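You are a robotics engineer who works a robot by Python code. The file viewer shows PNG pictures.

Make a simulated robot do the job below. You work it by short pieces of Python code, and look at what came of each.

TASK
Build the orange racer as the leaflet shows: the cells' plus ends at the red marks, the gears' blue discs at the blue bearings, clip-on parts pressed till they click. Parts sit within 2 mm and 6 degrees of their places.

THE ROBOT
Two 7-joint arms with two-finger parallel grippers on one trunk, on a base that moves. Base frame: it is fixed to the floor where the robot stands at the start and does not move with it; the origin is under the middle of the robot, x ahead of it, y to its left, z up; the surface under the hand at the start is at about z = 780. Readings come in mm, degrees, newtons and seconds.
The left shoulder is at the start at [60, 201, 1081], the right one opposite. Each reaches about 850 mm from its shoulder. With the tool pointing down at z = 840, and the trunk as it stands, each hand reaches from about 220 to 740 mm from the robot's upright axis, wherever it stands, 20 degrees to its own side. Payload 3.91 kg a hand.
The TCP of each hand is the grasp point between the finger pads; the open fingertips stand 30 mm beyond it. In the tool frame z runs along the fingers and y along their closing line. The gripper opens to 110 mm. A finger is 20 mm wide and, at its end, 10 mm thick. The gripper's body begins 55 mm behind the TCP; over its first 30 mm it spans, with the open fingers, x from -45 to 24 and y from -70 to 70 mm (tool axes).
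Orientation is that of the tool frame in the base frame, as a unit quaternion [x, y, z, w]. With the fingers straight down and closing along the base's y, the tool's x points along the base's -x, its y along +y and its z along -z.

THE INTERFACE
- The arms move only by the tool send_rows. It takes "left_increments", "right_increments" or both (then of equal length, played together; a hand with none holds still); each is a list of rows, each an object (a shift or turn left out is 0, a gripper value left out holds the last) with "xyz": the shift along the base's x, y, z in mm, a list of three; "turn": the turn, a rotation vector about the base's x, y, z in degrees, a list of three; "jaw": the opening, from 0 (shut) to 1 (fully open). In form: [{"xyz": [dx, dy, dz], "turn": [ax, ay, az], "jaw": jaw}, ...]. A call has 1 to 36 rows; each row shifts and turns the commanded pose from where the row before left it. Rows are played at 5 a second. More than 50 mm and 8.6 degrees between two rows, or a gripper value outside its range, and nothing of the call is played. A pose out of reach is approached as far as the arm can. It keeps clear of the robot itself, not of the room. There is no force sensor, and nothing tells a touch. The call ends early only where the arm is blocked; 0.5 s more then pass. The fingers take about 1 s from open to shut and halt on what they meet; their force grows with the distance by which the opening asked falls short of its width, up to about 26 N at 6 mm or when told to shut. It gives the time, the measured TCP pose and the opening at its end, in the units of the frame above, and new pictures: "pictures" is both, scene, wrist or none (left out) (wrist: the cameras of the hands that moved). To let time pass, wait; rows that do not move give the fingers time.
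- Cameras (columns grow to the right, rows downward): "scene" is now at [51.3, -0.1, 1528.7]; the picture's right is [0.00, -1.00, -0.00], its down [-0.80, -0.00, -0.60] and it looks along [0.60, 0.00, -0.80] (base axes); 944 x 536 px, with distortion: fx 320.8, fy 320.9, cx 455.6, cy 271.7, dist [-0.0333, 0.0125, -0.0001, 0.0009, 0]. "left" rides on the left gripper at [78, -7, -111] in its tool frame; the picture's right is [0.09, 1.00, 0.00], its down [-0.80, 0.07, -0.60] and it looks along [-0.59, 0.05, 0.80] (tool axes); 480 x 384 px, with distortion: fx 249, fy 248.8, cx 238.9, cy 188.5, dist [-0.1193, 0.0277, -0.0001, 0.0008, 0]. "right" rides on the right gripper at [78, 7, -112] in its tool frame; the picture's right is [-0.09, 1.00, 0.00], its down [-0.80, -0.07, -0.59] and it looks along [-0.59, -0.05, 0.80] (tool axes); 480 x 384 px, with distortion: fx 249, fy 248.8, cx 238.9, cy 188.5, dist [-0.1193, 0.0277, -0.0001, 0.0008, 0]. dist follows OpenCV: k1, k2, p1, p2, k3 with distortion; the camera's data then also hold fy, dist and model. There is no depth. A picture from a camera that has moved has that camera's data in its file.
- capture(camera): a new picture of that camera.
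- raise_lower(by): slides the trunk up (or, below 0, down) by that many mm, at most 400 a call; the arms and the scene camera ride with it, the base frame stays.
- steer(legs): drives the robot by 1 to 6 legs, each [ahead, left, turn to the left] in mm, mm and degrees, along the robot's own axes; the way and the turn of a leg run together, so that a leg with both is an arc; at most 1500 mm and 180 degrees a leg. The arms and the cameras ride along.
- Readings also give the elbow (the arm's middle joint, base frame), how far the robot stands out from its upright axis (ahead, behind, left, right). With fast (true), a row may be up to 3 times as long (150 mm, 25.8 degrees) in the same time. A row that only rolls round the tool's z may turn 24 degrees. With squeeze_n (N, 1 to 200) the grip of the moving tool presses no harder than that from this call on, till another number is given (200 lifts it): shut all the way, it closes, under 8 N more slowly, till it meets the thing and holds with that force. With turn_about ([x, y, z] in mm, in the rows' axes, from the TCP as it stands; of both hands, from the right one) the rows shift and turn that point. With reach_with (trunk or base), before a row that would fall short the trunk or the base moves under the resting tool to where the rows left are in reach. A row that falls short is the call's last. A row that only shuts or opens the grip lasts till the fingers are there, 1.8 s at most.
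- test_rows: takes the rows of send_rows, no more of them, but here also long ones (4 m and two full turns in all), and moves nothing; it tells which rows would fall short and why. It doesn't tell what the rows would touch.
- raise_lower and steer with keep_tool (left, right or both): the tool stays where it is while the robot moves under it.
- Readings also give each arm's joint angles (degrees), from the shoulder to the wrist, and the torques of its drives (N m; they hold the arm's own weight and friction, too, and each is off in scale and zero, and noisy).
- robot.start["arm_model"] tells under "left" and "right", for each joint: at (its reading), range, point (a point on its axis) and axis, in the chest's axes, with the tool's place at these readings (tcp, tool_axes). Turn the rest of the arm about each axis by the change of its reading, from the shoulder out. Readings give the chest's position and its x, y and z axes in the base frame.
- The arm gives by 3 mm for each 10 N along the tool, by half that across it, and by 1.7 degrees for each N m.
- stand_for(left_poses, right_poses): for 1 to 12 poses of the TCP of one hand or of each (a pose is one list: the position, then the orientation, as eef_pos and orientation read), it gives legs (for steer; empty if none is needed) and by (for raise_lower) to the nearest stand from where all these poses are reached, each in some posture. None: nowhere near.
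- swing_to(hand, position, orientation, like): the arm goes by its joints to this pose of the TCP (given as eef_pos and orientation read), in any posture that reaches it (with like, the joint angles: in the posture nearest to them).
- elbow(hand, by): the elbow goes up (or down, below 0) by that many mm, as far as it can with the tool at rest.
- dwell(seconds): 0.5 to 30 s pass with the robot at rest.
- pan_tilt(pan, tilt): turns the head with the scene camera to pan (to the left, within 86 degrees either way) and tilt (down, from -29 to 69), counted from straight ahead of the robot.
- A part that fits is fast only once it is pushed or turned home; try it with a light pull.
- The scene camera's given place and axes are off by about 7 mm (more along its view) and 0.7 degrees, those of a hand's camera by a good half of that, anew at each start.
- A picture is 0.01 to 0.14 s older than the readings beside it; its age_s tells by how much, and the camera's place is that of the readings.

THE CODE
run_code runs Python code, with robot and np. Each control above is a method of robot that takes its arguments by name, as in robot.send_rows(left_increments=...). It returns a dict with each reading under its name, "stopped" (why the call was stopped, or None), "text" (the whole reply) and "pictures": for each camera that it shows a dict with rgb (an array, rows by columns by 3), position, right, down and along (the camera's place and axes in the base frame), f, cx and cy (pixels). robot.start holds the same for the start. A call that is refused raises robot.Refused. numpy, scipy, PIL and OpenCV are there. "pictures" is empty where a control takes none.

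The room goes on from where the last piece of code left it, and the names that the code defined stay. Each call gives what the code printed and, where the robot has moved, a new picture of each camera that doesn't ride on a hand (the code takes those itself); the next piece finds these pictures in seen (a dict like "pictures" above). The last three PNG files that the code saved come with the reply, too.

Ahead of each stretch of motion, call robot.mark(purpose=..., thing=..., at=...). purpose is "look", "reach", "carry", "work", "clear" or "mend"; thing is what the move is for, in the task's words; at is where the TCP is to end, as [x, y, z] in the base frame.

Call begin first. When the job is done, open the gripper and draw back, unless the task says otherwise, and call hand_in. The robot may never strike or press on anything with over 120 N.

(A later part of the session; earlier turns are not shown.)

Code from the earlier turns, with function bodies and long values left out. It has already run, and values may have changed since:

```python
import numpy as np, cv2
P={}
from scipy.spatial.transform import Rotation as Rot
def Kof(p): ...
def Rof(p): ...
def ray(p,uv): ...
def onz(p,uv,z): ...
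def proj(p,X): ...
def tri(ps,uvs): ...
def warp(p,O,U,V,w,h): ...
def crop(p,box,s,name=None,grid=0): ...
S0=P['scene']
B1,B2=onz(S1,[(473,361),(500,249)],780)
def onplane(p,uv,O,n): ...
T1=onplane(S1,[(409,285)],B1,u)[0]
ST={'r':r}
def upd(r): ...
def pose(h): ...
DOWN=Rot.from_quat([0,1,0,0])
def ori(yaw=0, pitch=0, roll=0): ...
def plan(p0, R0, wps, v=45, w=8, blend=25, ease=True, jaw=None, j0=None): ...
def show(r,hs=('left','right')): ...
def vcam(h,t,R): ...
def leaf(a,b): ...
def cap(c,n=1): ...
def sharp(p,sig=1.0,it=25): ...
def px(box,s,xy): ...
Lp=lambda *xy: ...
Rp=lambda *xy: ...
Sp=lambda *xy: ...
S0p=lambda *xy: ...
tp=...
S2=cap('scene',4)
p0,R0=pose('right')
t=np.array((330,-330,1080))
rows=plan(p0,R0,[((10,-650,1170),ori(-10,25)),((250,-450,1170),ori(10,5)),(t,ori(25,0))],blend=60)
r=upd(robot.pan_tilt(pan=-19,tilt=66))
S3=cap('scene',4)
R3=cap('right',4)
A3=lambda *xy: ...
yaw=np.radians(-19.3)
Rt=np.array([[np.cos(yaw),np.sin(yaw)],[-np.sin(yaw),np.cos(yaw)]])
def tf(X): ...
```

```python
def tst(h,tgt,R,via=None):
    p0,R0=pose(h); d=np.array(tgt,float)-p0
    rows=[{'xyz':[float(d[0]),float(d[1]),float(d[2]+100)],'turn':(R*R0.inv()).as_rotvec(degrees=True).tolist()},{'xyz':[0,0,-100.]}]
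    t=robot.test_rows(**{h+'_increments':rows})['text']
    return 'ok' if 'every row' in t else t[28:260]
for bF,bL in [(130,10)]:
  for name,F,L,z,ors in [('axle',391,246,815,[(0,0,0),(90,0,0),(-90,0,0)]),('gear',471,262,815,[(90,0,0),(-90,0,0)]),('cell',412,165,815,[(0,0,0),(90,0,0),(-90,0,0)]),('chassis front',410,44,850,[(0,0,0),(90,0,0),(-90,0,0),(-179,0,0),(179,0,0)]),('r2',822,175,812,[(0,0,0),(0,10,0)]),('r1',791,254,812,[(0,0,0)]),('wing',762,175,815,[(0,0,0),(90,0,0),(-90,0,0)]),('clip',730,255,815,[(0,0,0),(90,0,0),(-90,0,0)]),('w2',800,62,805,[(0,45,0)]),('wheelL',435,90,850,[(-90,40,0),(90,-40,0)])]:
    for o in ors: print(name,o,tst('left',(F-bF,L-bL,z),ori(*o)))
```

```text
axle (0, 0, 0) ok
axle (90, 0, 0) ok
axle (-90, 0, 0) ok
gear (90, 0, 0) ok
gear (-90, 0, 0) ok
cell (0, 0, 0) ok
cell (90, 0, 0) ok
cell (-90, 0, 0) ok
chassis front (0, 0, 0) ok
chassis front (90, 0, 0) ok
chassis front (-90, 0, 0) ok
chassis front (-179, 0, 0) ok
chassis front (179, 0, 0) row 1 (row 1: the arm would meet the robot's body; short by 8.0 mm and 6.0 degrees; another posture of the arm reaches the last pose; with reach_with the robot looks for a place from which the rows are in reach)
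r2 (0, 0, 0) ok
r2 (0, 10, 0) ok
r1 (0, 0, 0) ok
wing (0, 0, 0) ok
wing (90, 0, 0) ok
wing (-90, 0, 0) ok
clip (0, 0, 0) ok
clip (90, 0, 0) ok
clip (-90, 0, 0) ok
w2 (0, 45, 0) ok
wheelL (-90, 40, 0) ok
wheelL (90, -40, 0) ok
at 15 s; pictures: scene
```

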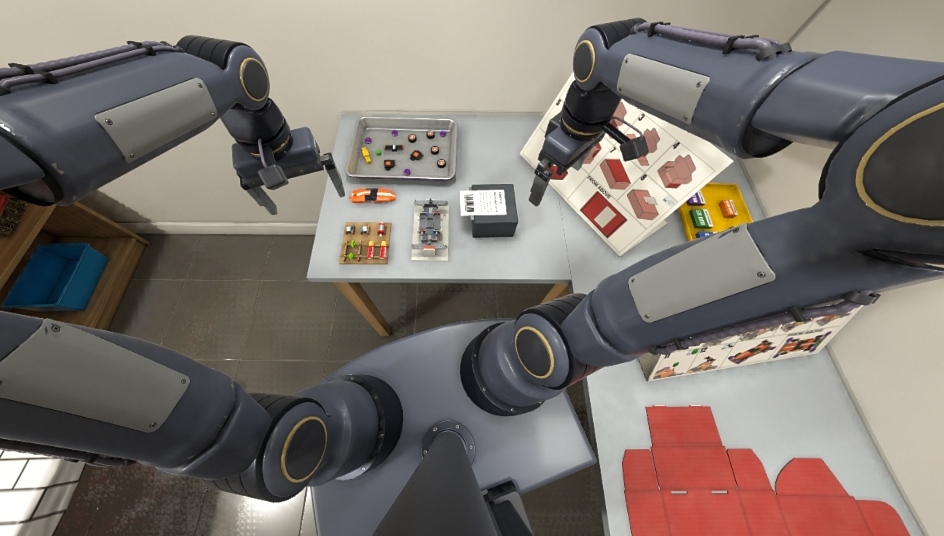

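```python
b1,b2=onz(S2,[(212,343),(370,320)],780); uu=(b2-b1)/np.linalg.norm(b2-b1)
t1=onplane(S2,[(171,233)],b1,uu)[0]; t2=onplane(S2,[(351,213)],b2,uu)[0]
for X in (b1,b2,t1,t2,T1,B1): print(X,tf(X))
print(proj(S3,[t1,b1]))
```

```text
[ 659.2 -461.9  780. ] [ 774.8 -218. ]
[ 251.6 -566.8  780. ] [ 424.8 -451.8]
[ 696.6 -607.1 1040.1] [ 858.1 -342.7]
[ 293.2 -728.4 1026. ] [ 517.4 -590.6]
[ 101.2 -489.8 1038.8] [ 257.4 -428.8]
[ -39.6 -463.9  780. ] [ 115.9 -450.9]
[[594.6  40.8]
 [525.2 147.1]]
at 15 s; pictures: none, as the robot has not moved
```

```python
robot.mark(purpose="reach", thing="motor", at=[570,-72,1082])
r=upd(robot.steer(legs=[[132,-11,-19.3]])); show(r); print(r['robot x, y, heading'],r['chest position'])
V={}
def snap(name,h,n=6):
    p=cap(h,n)
    if h!='scene':
        p['hand']=h; p['tcp'],p['R']=pose(h); p['gap']=ST['r'][h+'_finger_gap']; p['q']=ST['r'][h+'_joint angles']
    V[name]=p; return p
a=snap('l1','left');b=snap('r1','right');c=snap('s1','scene')
crop(a,(0,0,480,260),4,'l.png')
crop(c,(330,100,600,330),6,'a.png')
```

```text
left [568.3, -73.6, 1082.0] z [0.0, 0.002, -1.0] y [0.335, 0.942, 0.002] gap 110.0 q [-22.1, 22.1, 1.2, 96.6, -20.0, 70.7, 31.5]
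right [326.0, -454.9, 1079.8] z [0.002, -0.002, -1.0] y [-0.094, 0.996, -0.002] gap 109.9 q [-4.5, -4.3, -14.0, 113.1, -22.5, 68.9, -26.7]
t 17.0 stopped None
[125.2, -34.2, -19.8] [127.1, -33.4, 1080.8]
at 17 s; pictures: scene, l.png, a.png
```

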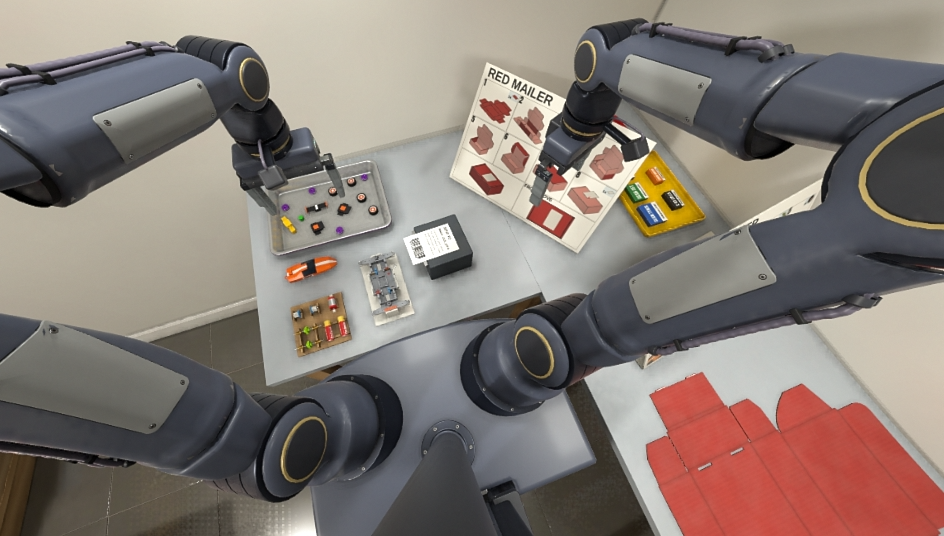

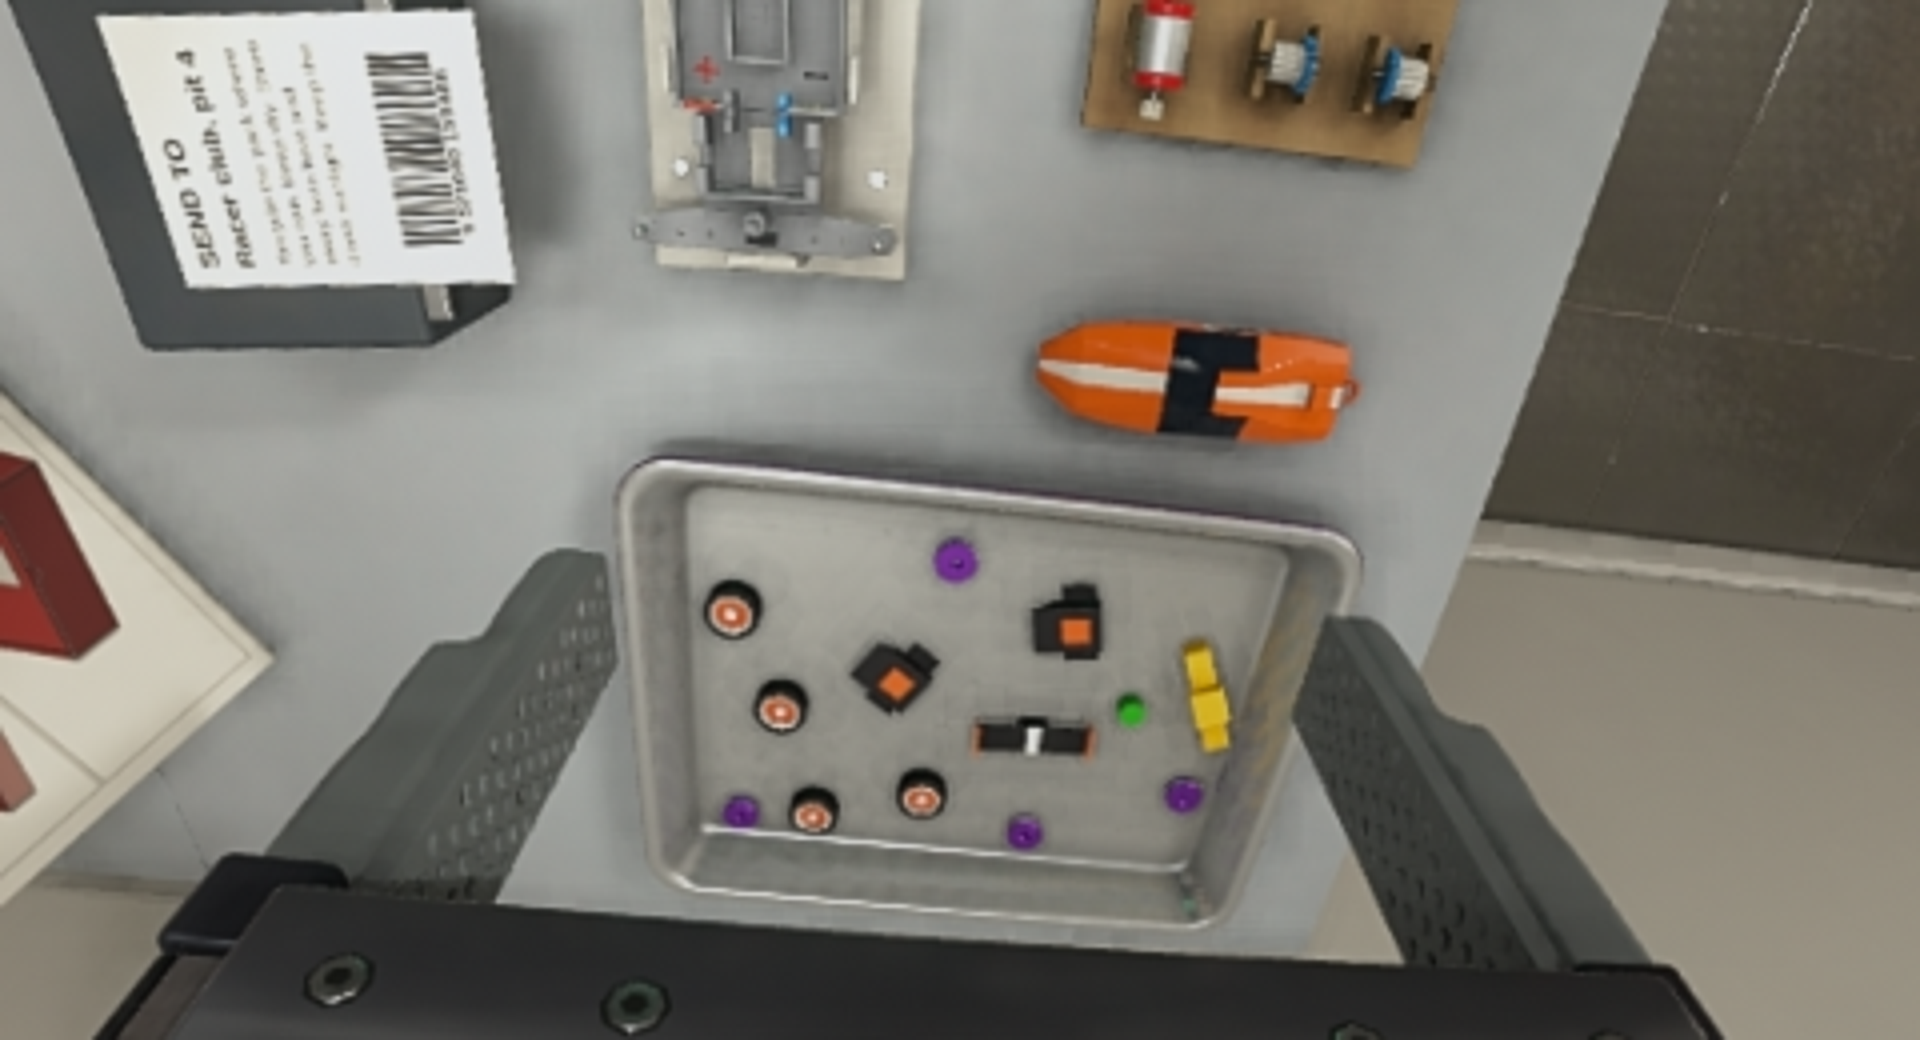

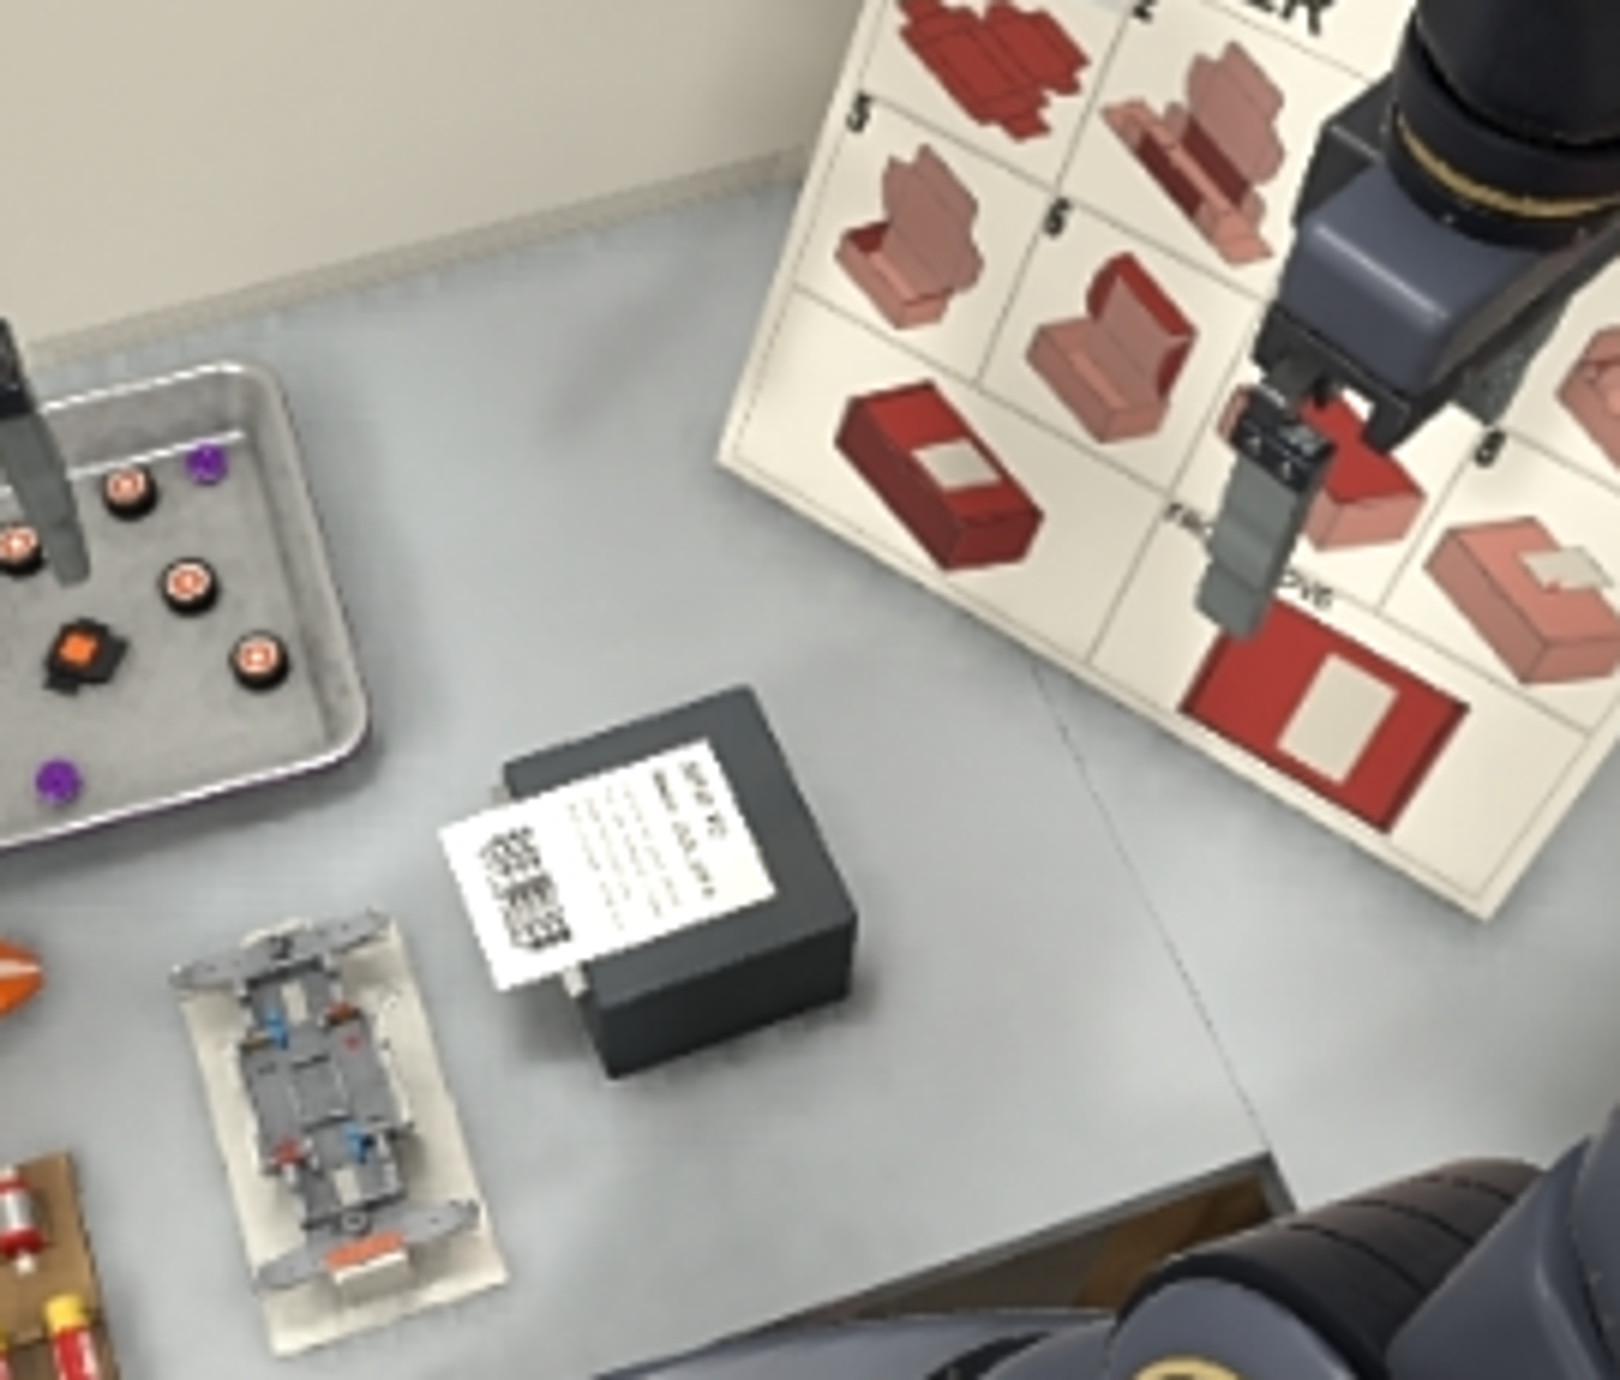

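```python
WO=np.array([462.7,-114.5,0.]); WY=-19.0
def Rw(): return Rot.from_euler('z',WY,degrees=True)
def W(a,l,z): return WO+Rw().apply([a,l,z])
def toW(X): return Rw().inv().apply(np.array(X,float)-WO)
def oW(yaw=0,pitch=0,roll=0): return Rw()*ori(yaw,pitch,roll)
LOG=[]
CMD={}
def showW(h):
    p,R=pose(h); r=ST['r']
    e=(Rw().inv()*R*DOWN.inv()).as_euler('ZXY',degrees=True)
    print(h,'W',toW(p),'yaw,roll,pitch',np.array([e[0],e[1],-e[2]]),'gap',r[h+'_finger_gap'],'q',r[h+'_joint angles'],'t',r['clock'],'stop',r['stopped'])
def go(h,wps,jaw=None,v=45,w=8,blend=25,test=True,frm=None,extra=0,**kw):
    p0,R0=frm if frm is not None else pose(h)
    rows=plan(p0,R0,wps,v=v,w=w,blend=blend,jaw=None if jaw is None else jaw/110.)
    rows+= [{'xyz':[0.,0.,0.]}]*extra
    if test:
        t=robot.test_rows(**{h+'_increments':rows[:36]})['text']
        if 'every row' not in t: print(t); raise RuntimeError('reach')
    for i in range(0,len(rows),36):
        r=upd(robot.send_rows(**{h+'_increments':rows[i:i+36]},**kw))
    CMD[h]=(np.array(wps[-1][0],float),wps[-1][1] if wps[-1][1] is not None else R0)
    LOG.append((h,CMD[h],pose(h),r[h+'_joint torques']))
    showW(h); return r
def mark(purpose,thing,at): robot.mark(purpose=purpose,thing=thing,at=[float(x) for x in at])
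mark('look','chassis',W(0,10,890))
go('left',[(W(0,10,890),oW(0))])
a=snap('l2','left',10)
crop(a,(120,0,360,230),7,'l.png')
crop(a,(0,0,480,384),3,'a.png')
```

```text
left W [  2.1   7.3 890.3] yaw,roll,pitch [-0.2  0.3 -0.2] gap 110.0 q [-31.4, 41.0, -3.9, 120.0, -29.1, 32.3, 55.3] t 19.0 stop None
at 19 s; pictures: scene, l.png, a.png
```

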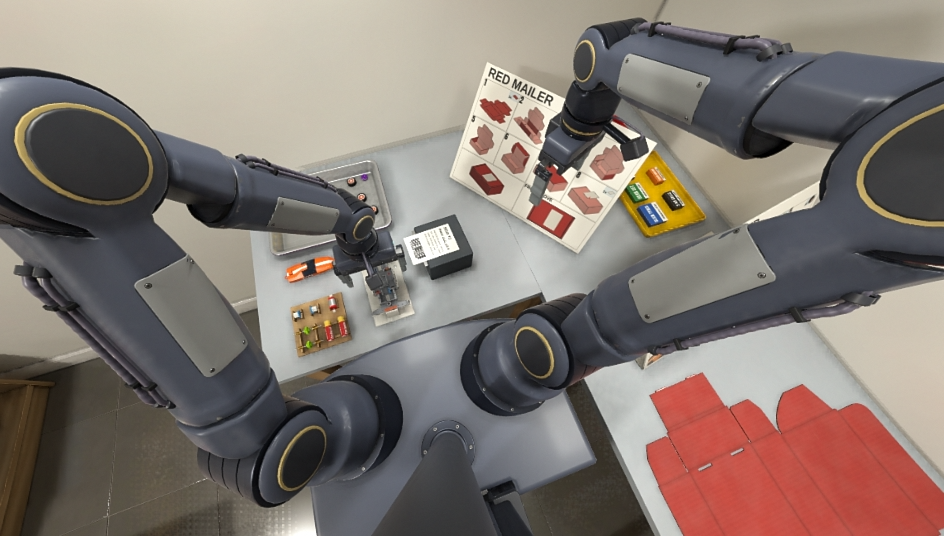

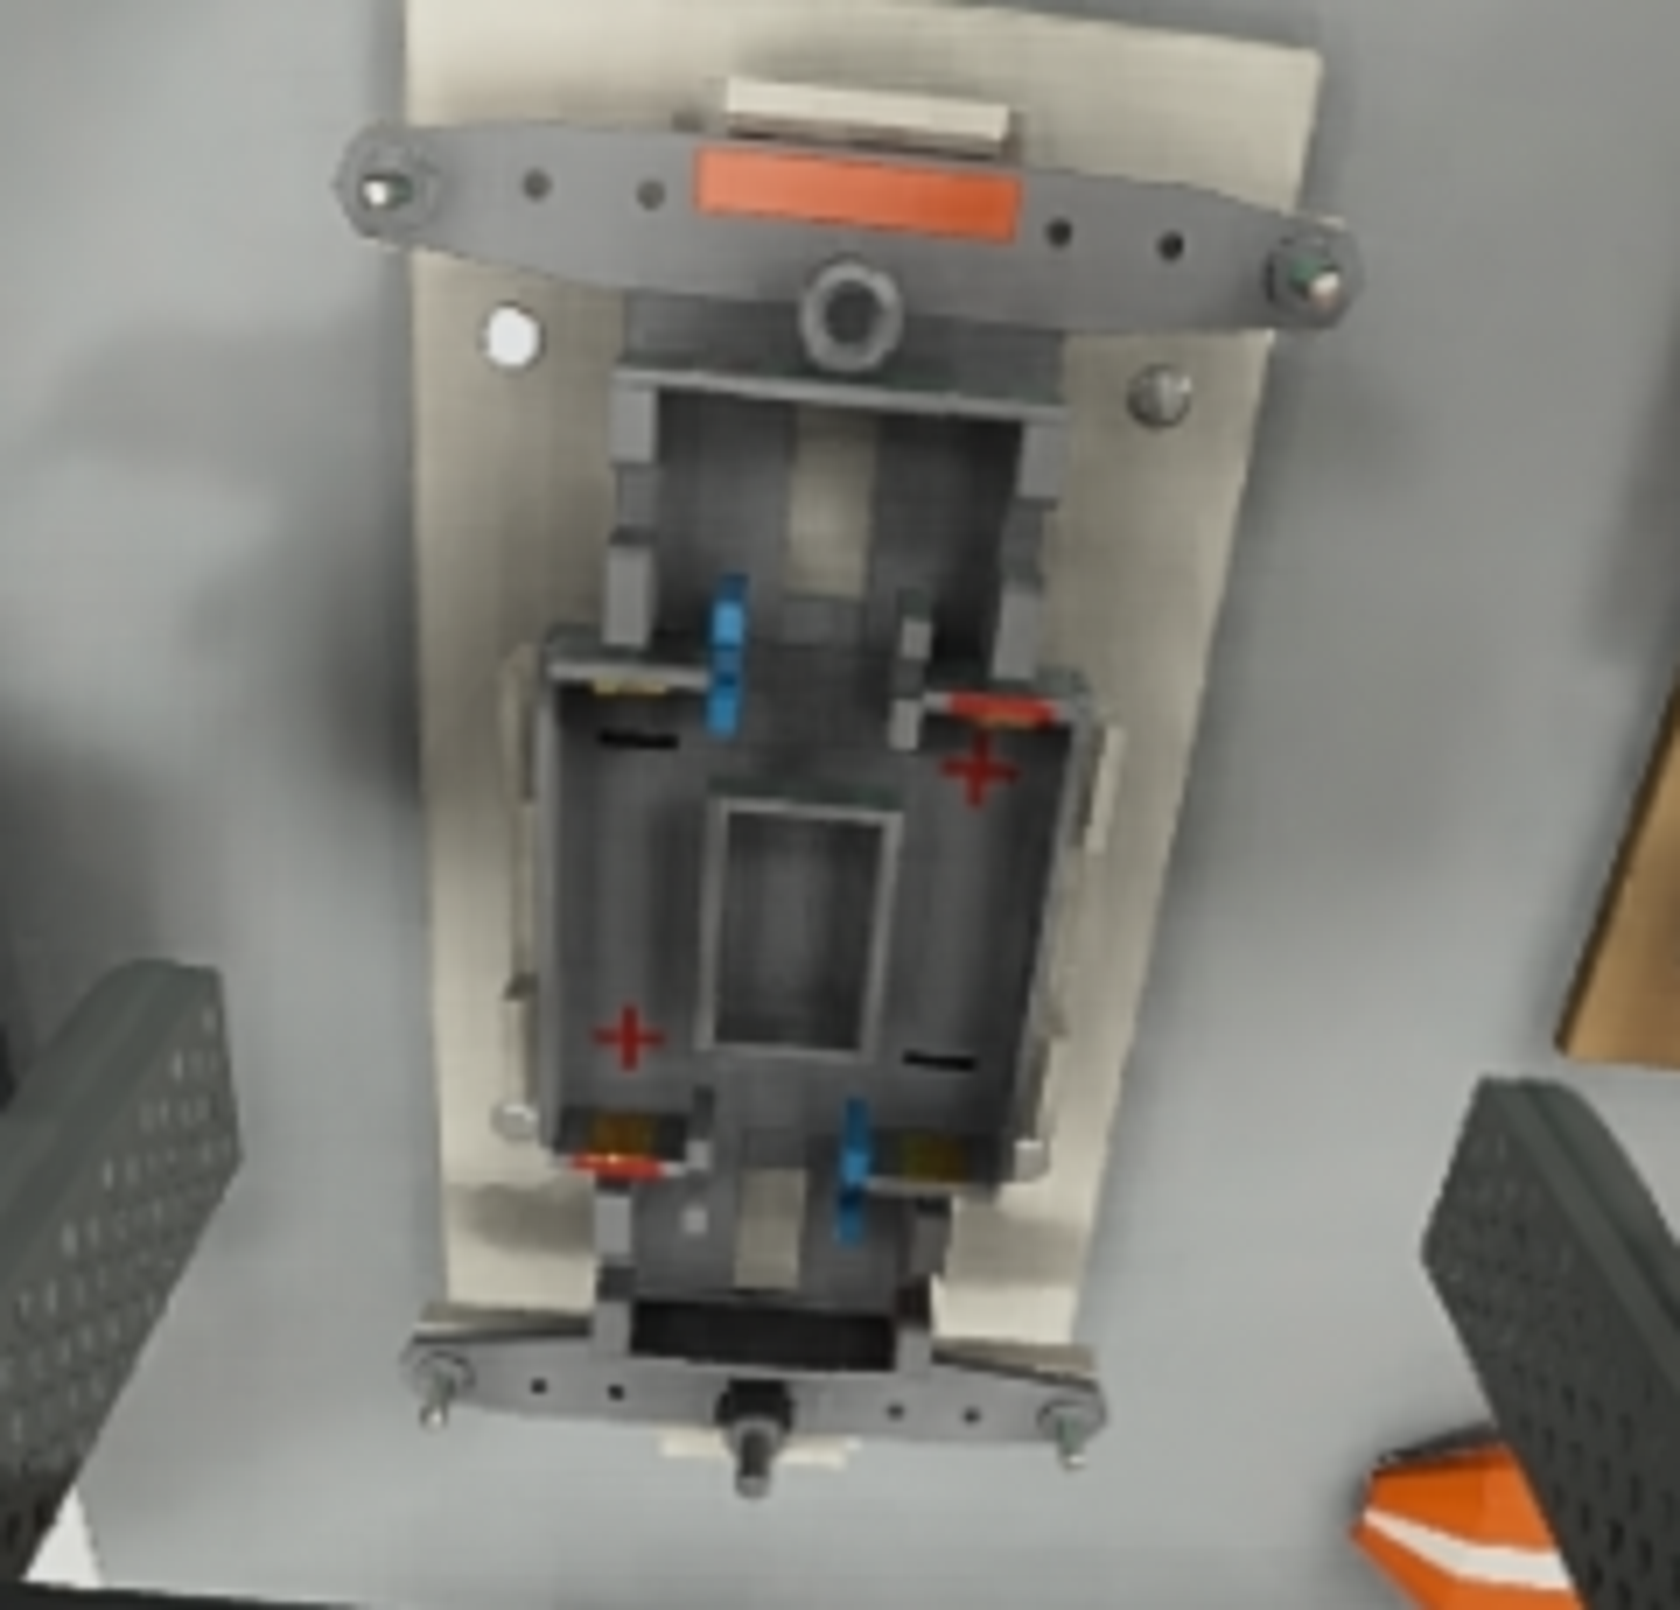

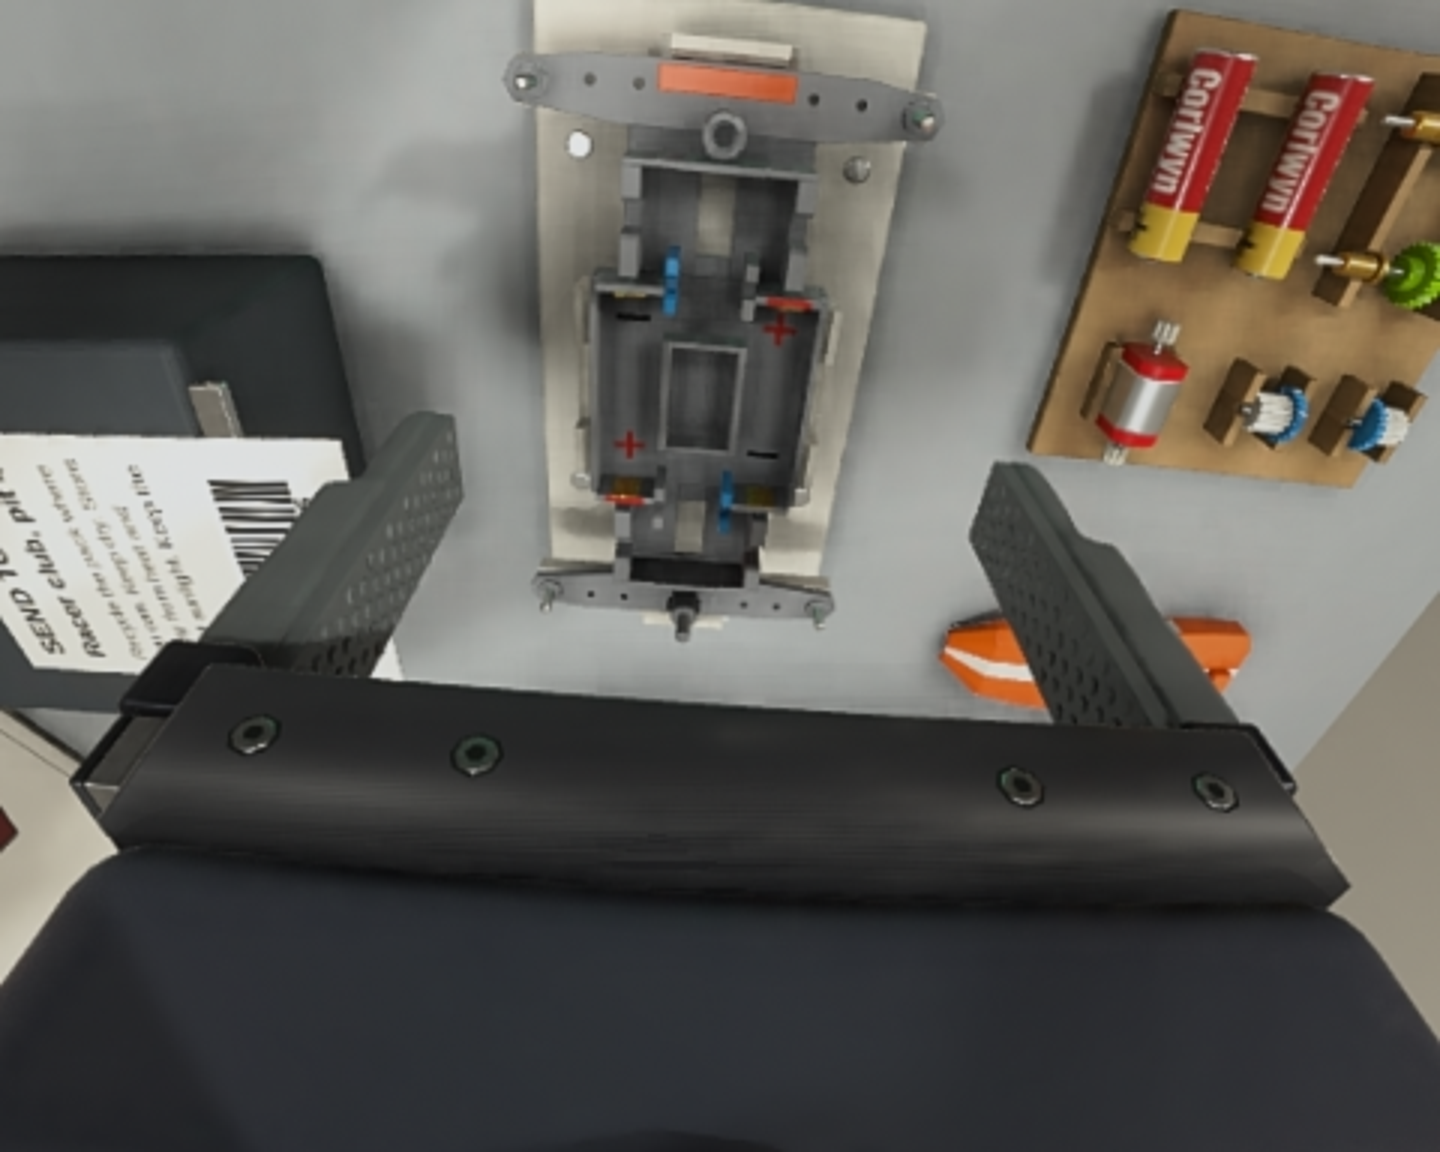

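```python
mark('reach','motor',W(2,132,872))
go('left',[(W(2,132,872),oW(0))],jaw=36,v=35)
a=snap('l3','left',10)
crop(a,(0,0,240,230),7,'l.png')
crop(a,(160,0,400,230),7,'a.png')
```

```text
left W [  2.4 133.5 868.6] yaw,roll,pitch [-0.1 -0.5  0.3] gap 36.2 q [-14.4, 34.0, -10.6, 128.7, -36.2, 23.4, 40.0] t 20.4 stop None
at 20 s; pictures: scene, l.png, a.png
```

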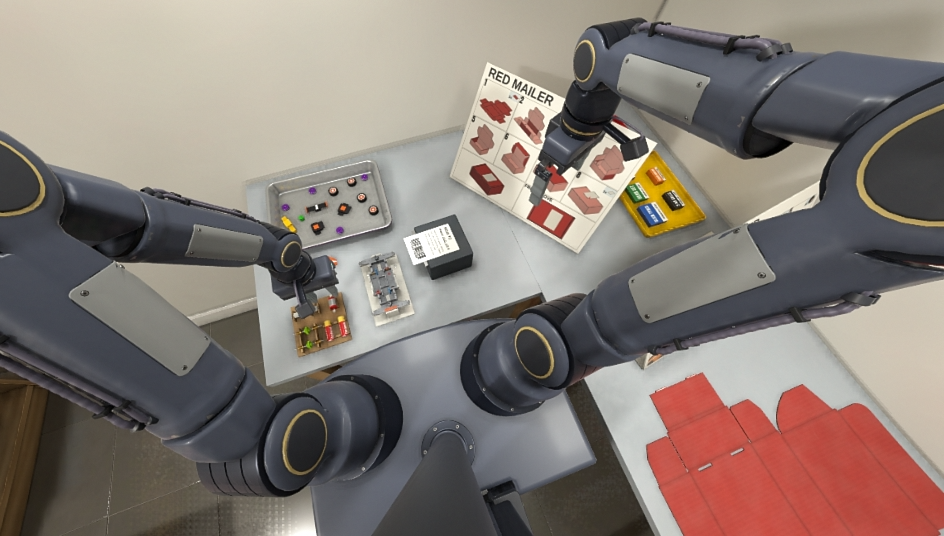

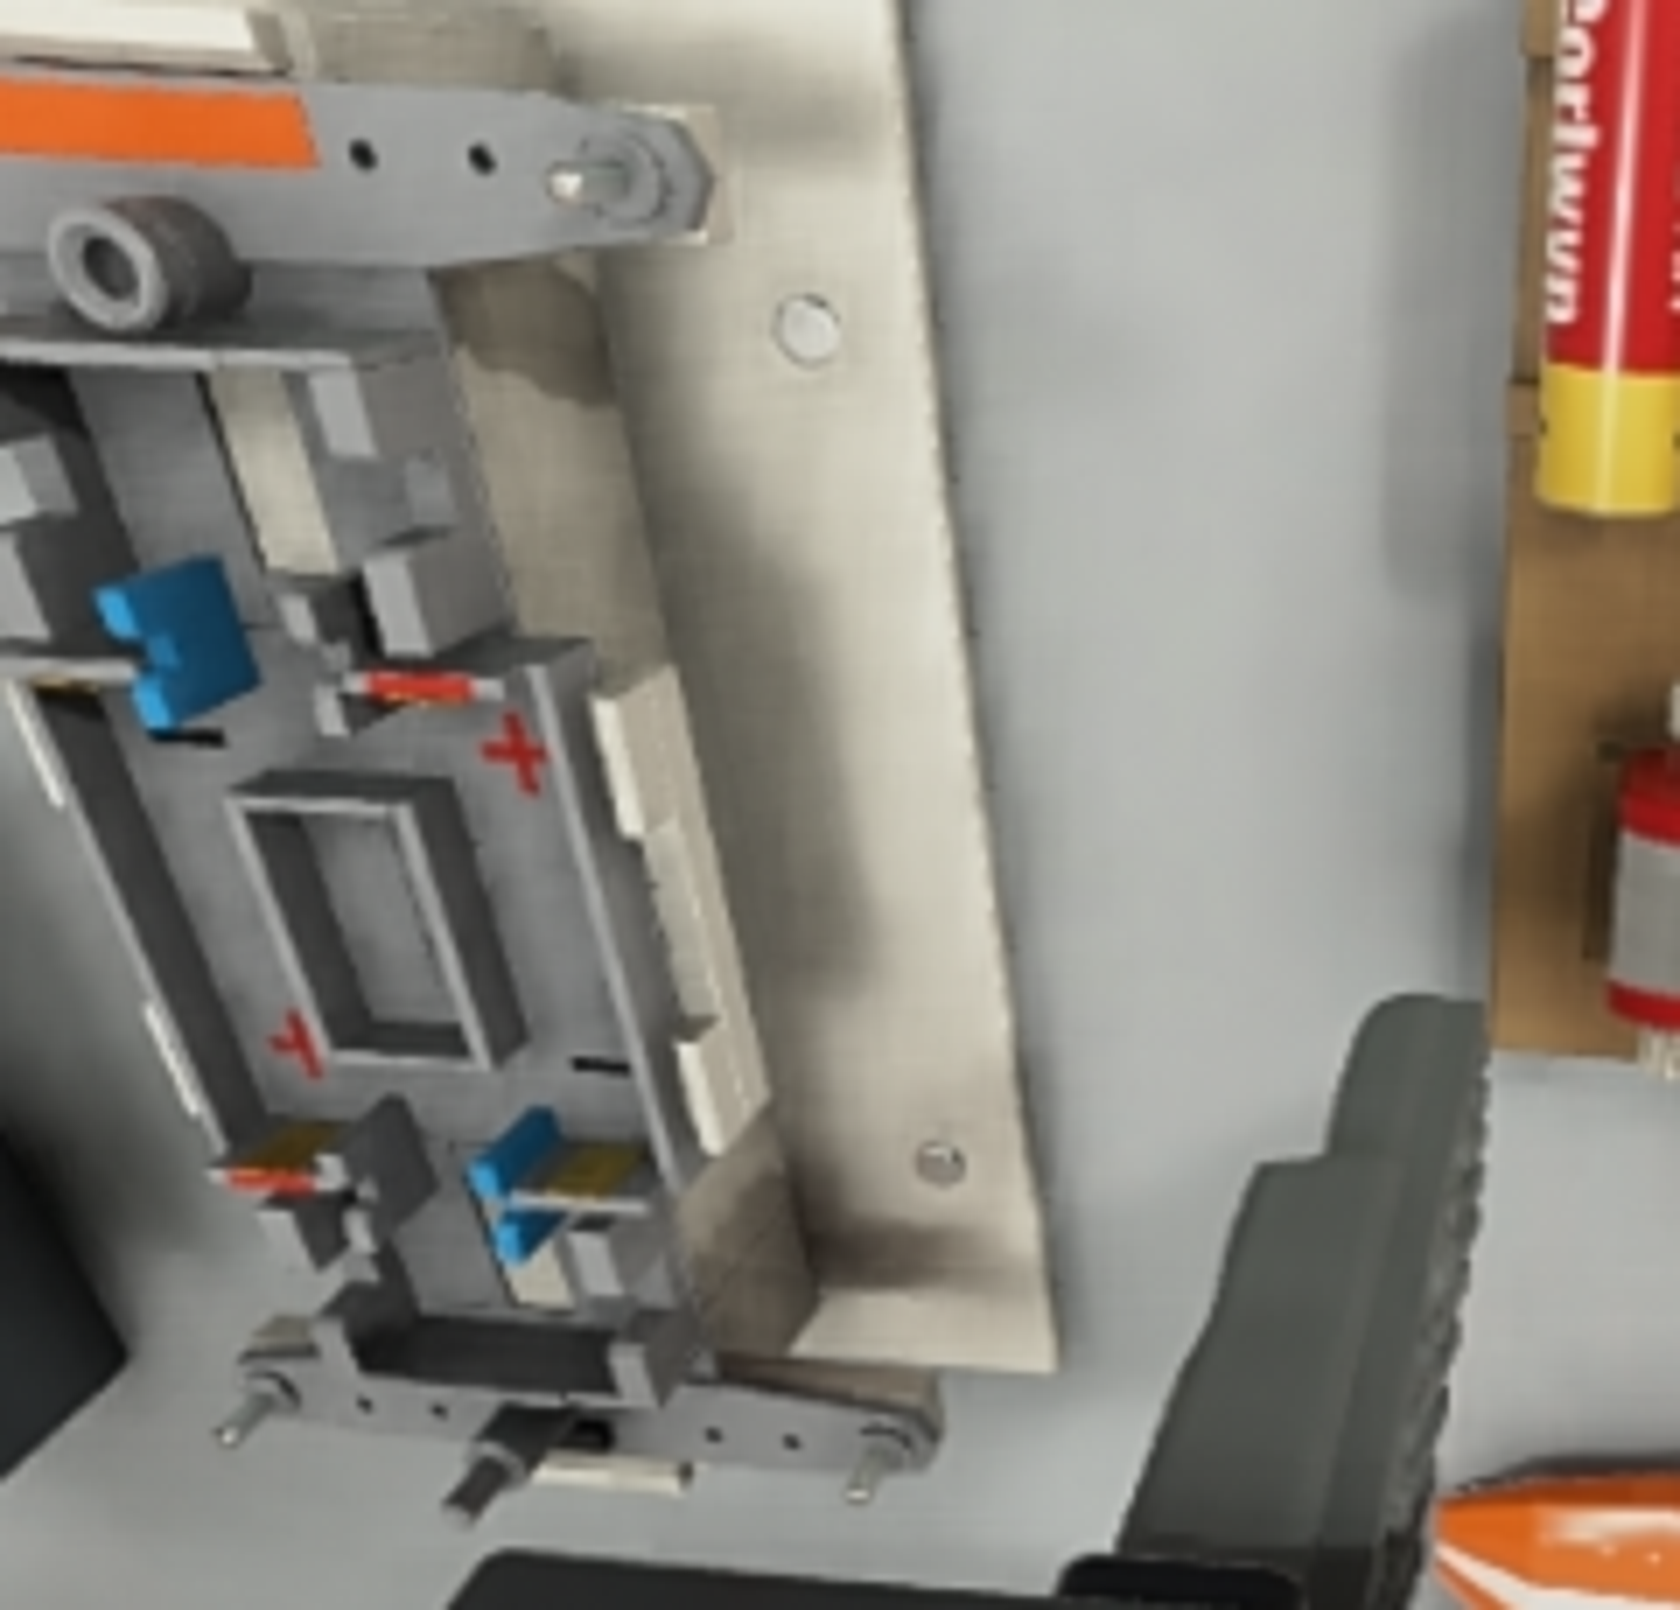

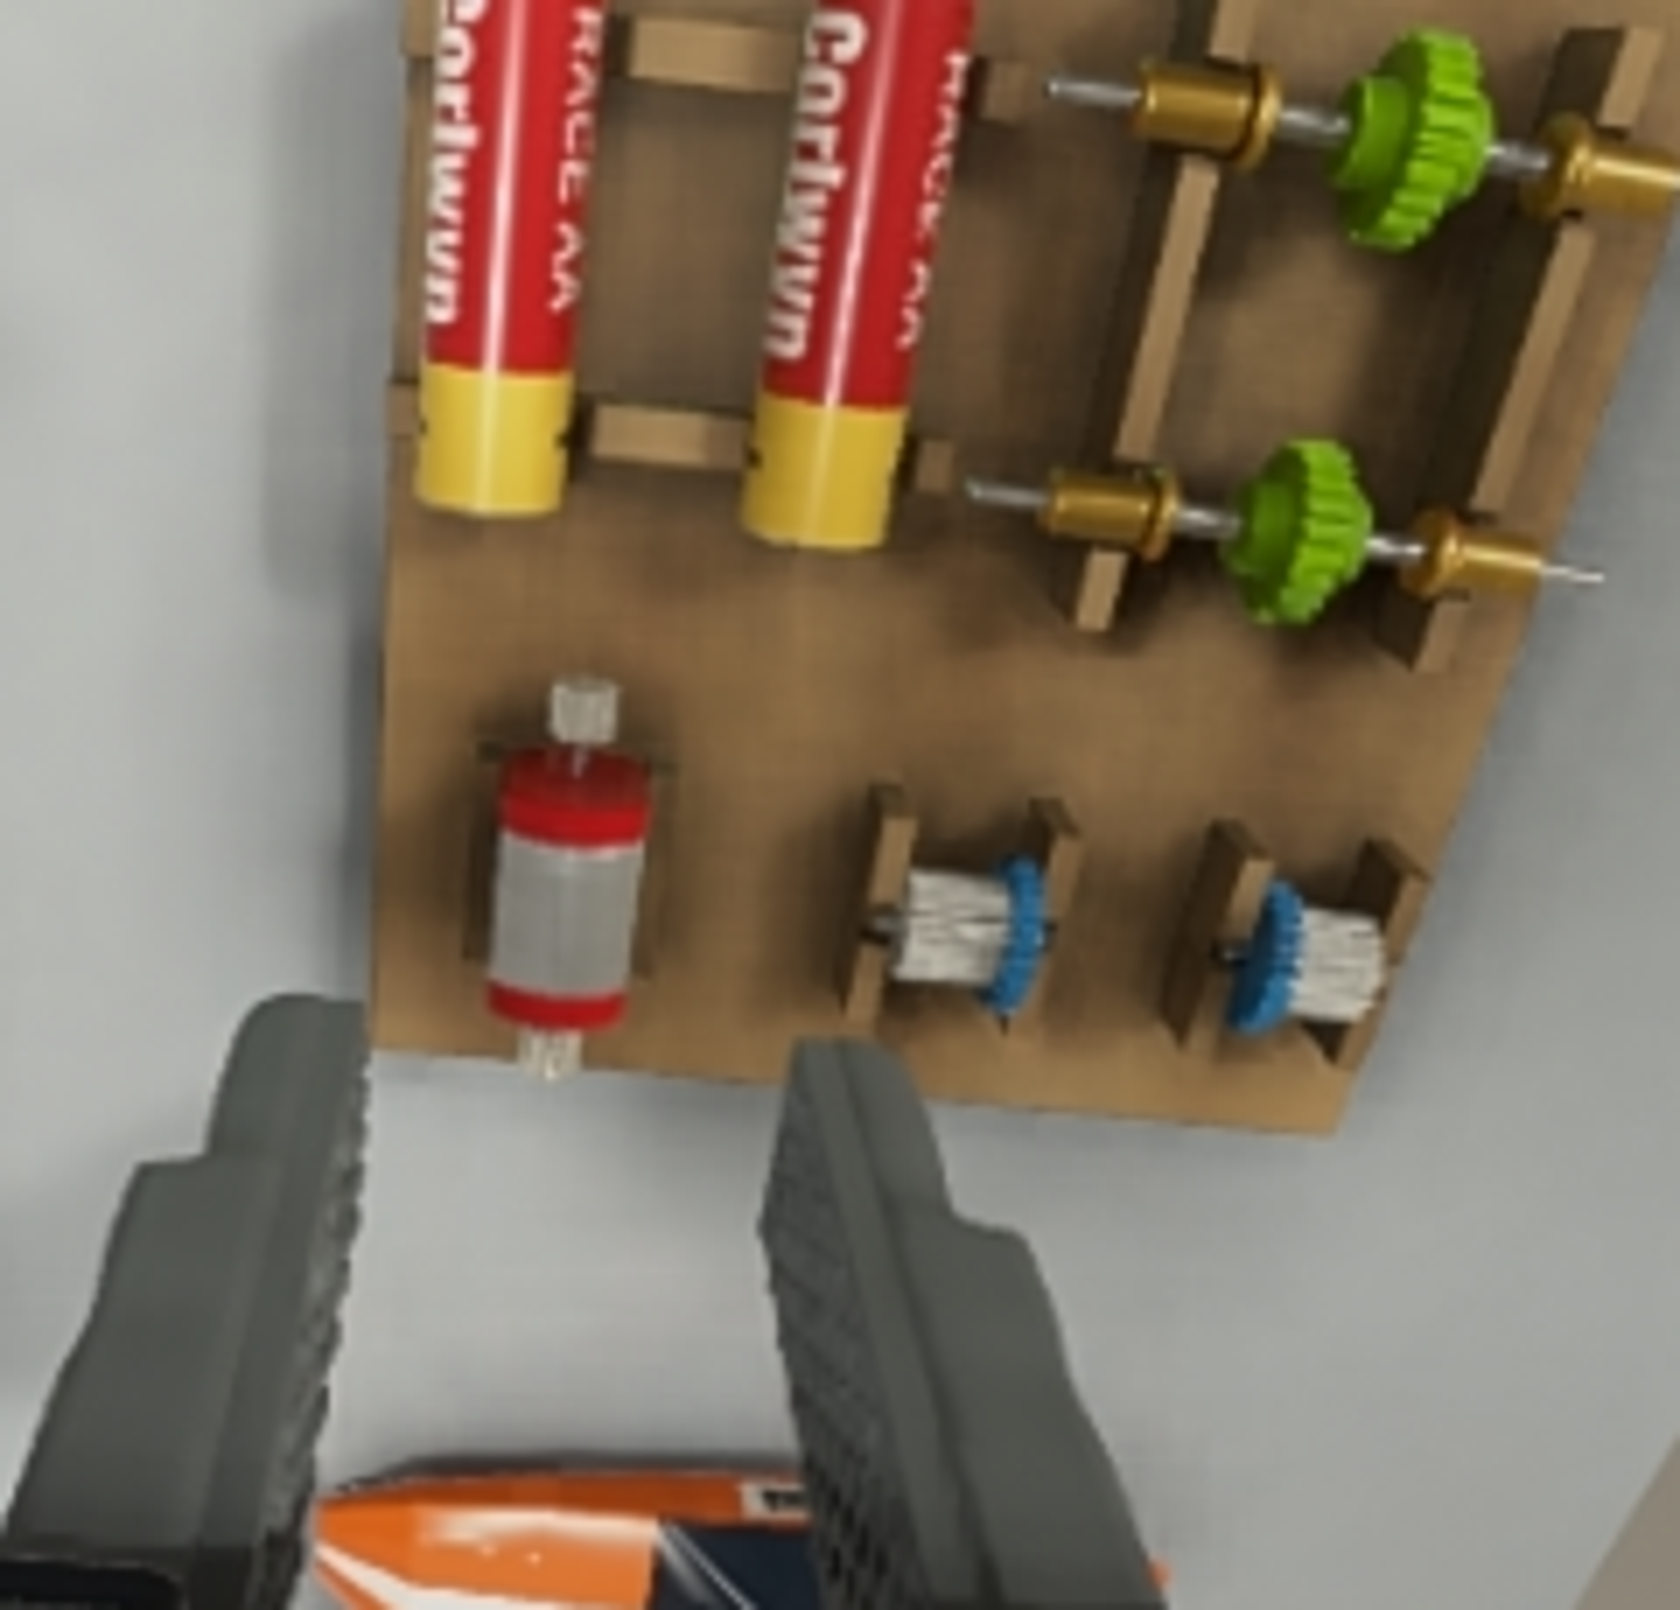

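```python
a2=lambda *xy: px((120,0),7,xy); a3=lambda *xy: px((0,0),7,xy); b3=lambda *xy: px((160,0),7,xy); c2=lambda *xy: px((0,0),3,xy); c1=lambda *xy: px((0,0),4,xy)
OBS={}
def ob(v,f,d):
    for k,xy in d.items(): OBS.setdefault(k,{})[v]=np.array(f(*xy))
ob('l2',a2,dict(hfRo=(537,184),hfRi=(651,193),hfLi=(1059,232),hfLo=(1170,245),oR0=(697,148),oL0=(1022,178),oL1=(1017,241),oR1=(694,210),boss=(851,314),plusL=(980,770),plusR=(629,1037),minR=(638,740),minL=(939,1060),
 hrRo=(540,1386),hrRi=(616,1392),hrLi=(896,1411),hrLo=(972,1415),sfR=(512,337),sfL=(1160,396),srR=(515,1118),srL=(1030,1157),pkfR=(711,798),pkfL=(902,815),pkrL=(872,1060),pkrR=(697,1048),
 pfR=(378,190),pfL=(1322,287),prR=(434,1415),prL=(1075,1457),prC=(752,1485),blue_f0=(729,620),blue_f1=(722,714),blue_fs=(727,664),gr_f0=(915,638),gr_f1=(904,724),blue_r0=(854,1166),blue_r1=(850,1230),gr_r1=(694,1220),
 redL=(1001,708),redR=(617,1166),axfL0=(1041,462),axfL1=(1018,635),axfR1=(629,597),axfLs=(1023,540),plrL=(1072,1347)))
ob('l3',a3,dict(hfLi=(362,156),hfLo=(482,159),oL0=(302,96),oL1=(319,168),boss=(107,268),plusL=(518,753),plusR=(302,1044),minR=(188,737),minL=(602,1064),hrRo=(366,1405),hrRi=(439,1410),hrLi=(714,1435),hrLo=(792,1441),
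 sfL=(807,329),srL=(941,1163),pkfR=(226,794),pkfL=(410,802),pkrL=(492,1068),pkrR=(318,1058),pfL=(566,183),prR=(228,1437),prL=(857,1492),prC=(461,1510),blue_f0=(116,613),blue_f1=(153,705),blue_fs=(163,652),gr_f0=(298,618),gr_f1=(333,712),
 blue_r0=(486,1178),blue_r1=(511,1245),gr_r1=(364,1235),redL=(420,687),redR=(271,1179),axfL0=(342,411),axfL1=(397,606),axfR1=(22,585),axfLs=(429,497),plrL=(1057,1370)))
ob('l2',c2,dict(brR=(1028,451),brL=(1353,488),motf=(1166,333),motr=(1116,453),ax2R=(1317,260),ax1R=(1386,121)))
ob('l3',b3,dict(brR=(368,1048),brL=(1335,1135),motf=(585,708),motr=(550,1050),ax2R=(968,489),ax1R=(1050,87)))
for k,o in OBS.items():
    if len(o)>1:
        X,e=tri([V[v] for v in o],list(o.values())); print(k,toW(X),np.array(e).ravel())
```

```text
hfLi [-67.7  21.8 827.5] [ 0.2 -1.6  0.5  1.9]
hfLo [-67.7  31.8 827.4] [ 0.2 -1.6  0.4  1.9]
oL0 [-71.6  18.  827.3] [ 0.2 -1.7  0.6  2. ]
oL1 [-66.7  18.2 827.9] [ 0.2 -1.8  0.5  2. ]
boss [-60.    4.  836.1] [ 0.1 -1.5  0.6  1.8]
plusL [-18.   21.2 826.6] [ 0.1 -1.6  0.2  1.8]
plusR [ 15.7 -14.1 826.2] [-0.  -1.7  0.2  1.7]
minR [-17.9 -13.9 825.7] [-0.  -1.6  0.3  1.7]
minL [ 15.5  20.9 826.7] [ 0.  -1.6  0.1  1.7]
hrRo [ 65.6 -24.5 827.6] [-0.  -1.4  0.   1.4]
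hrRi [ 65.7 -14.8 827.5] [-0.1 -1.5  0.   1.6]
hrLi [ 65.7  21.2 827.8] [-0.1 -1.4  0.   1.5]
hrLo [ 65.6  31.1 827.7] [-0.1 -1.4  0.   1.5]
sfL [-50.9  39.9 790.7] [ 0.2 -1.5  0.2  1.6]
srL [ 48.4  39.6 790.6] [-0.  -1.2  0.1  1.3]
pkfR [-14.9  -5.9 832.7] [ 0.  -1.8  0.3  1.9]
pkfL [-15.   13.2 833. ] [ 0.1 -2.   0.3  2.1]
pkrL [ 12.9  12.9 833. ] [-0.  -1.5  0.1  1.6]
pkrR [ 12.7  -6.1 833.6] [-0.  -1.6  0.2  1.7]
pfL [-66.5  43.7 836.5] [ 0.4 -2.1  0.4  2.4]
prR [ 64.1 -36.4 836.8] [-0.  -1.2  0.   1.3]
prL [ 63.8  43.2 837.2] [-0.1 -1.3  0.   1.4]
prC [ 59.9   3.1 850. ] [-0.1 -1.8 -0.   1.9]
blue_f0 [-33.6  -4.9 838.3] [ 0.  -1.4  0.4  1.5]
blue_f1 [-25.2  -5.1 838. ] [ 0.  -2.   0.4  2.1]
blue_fs [-29.   -5.  834.9] [ 0.  -1.9  0.4  2. ]
gr_f0 [-33.6  12.3 838.4] [ 0.1 -1.7  0.3  1.9]
gr_f1 [-25.3  12.1 837.7] [ 0.1 -1.6  0.3  1.7]
blue_r0 [ 23.3  11.8 838.1] [-0.  -1.7  0.1  1.8]
blue_r1 [ 31.5  12.1 838.3] [-0.  -1.7  0.1  1.8]
gr_r1 [ 32.   -5.4 837.7] [-0.  -1.7  0.1  1.8]
redL [-27.7  21.1 837.5] [ 0.1 -1.7  0.3  1.9]
redR [ 25.8 -14.2 837.3] [-0.  -1.7  0.1  1.8]
axfL0 [-50.1  21.6 838. ] [ 0.2 -2.1  0.5  2.3]
axfL1 [-34.8  21.7 838.2] [ 0.1 -1.8  0.3  2. ]
axfR1 [-35.  -14.2 836.9] [ 0.  -1.9  0.5  2.1]
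axfLs [-41.9  21.9 830.5] [ 0.2 -2.   0.4  2.2]
plrL [ 81.4  51.1 790.9] [-0.  -0.8  0.   0.9]
brR [ 26.  111.1 789.6] [ 0.  -0.9  0.   1. ]
brL [ 25.9 234.3 791.7] [ 0.1 -1.2 -0.   1.4]
motf [-21.3 133.3 802.1] [ 0.3 -1.7 -0.1  2.1]
motr [ 17.8 133.  802.1] [ 0.  -1.   0.   1.1]
ax2R [-47.  167.5 804.1] [ 0.5 -1.5 -0.2  1.9]
ax1R [-81.2 167.7 804.7] [ 0.8 -1.5 -0.4  1.8]
at 20 s; pictures: none, as the robot has not moved
```

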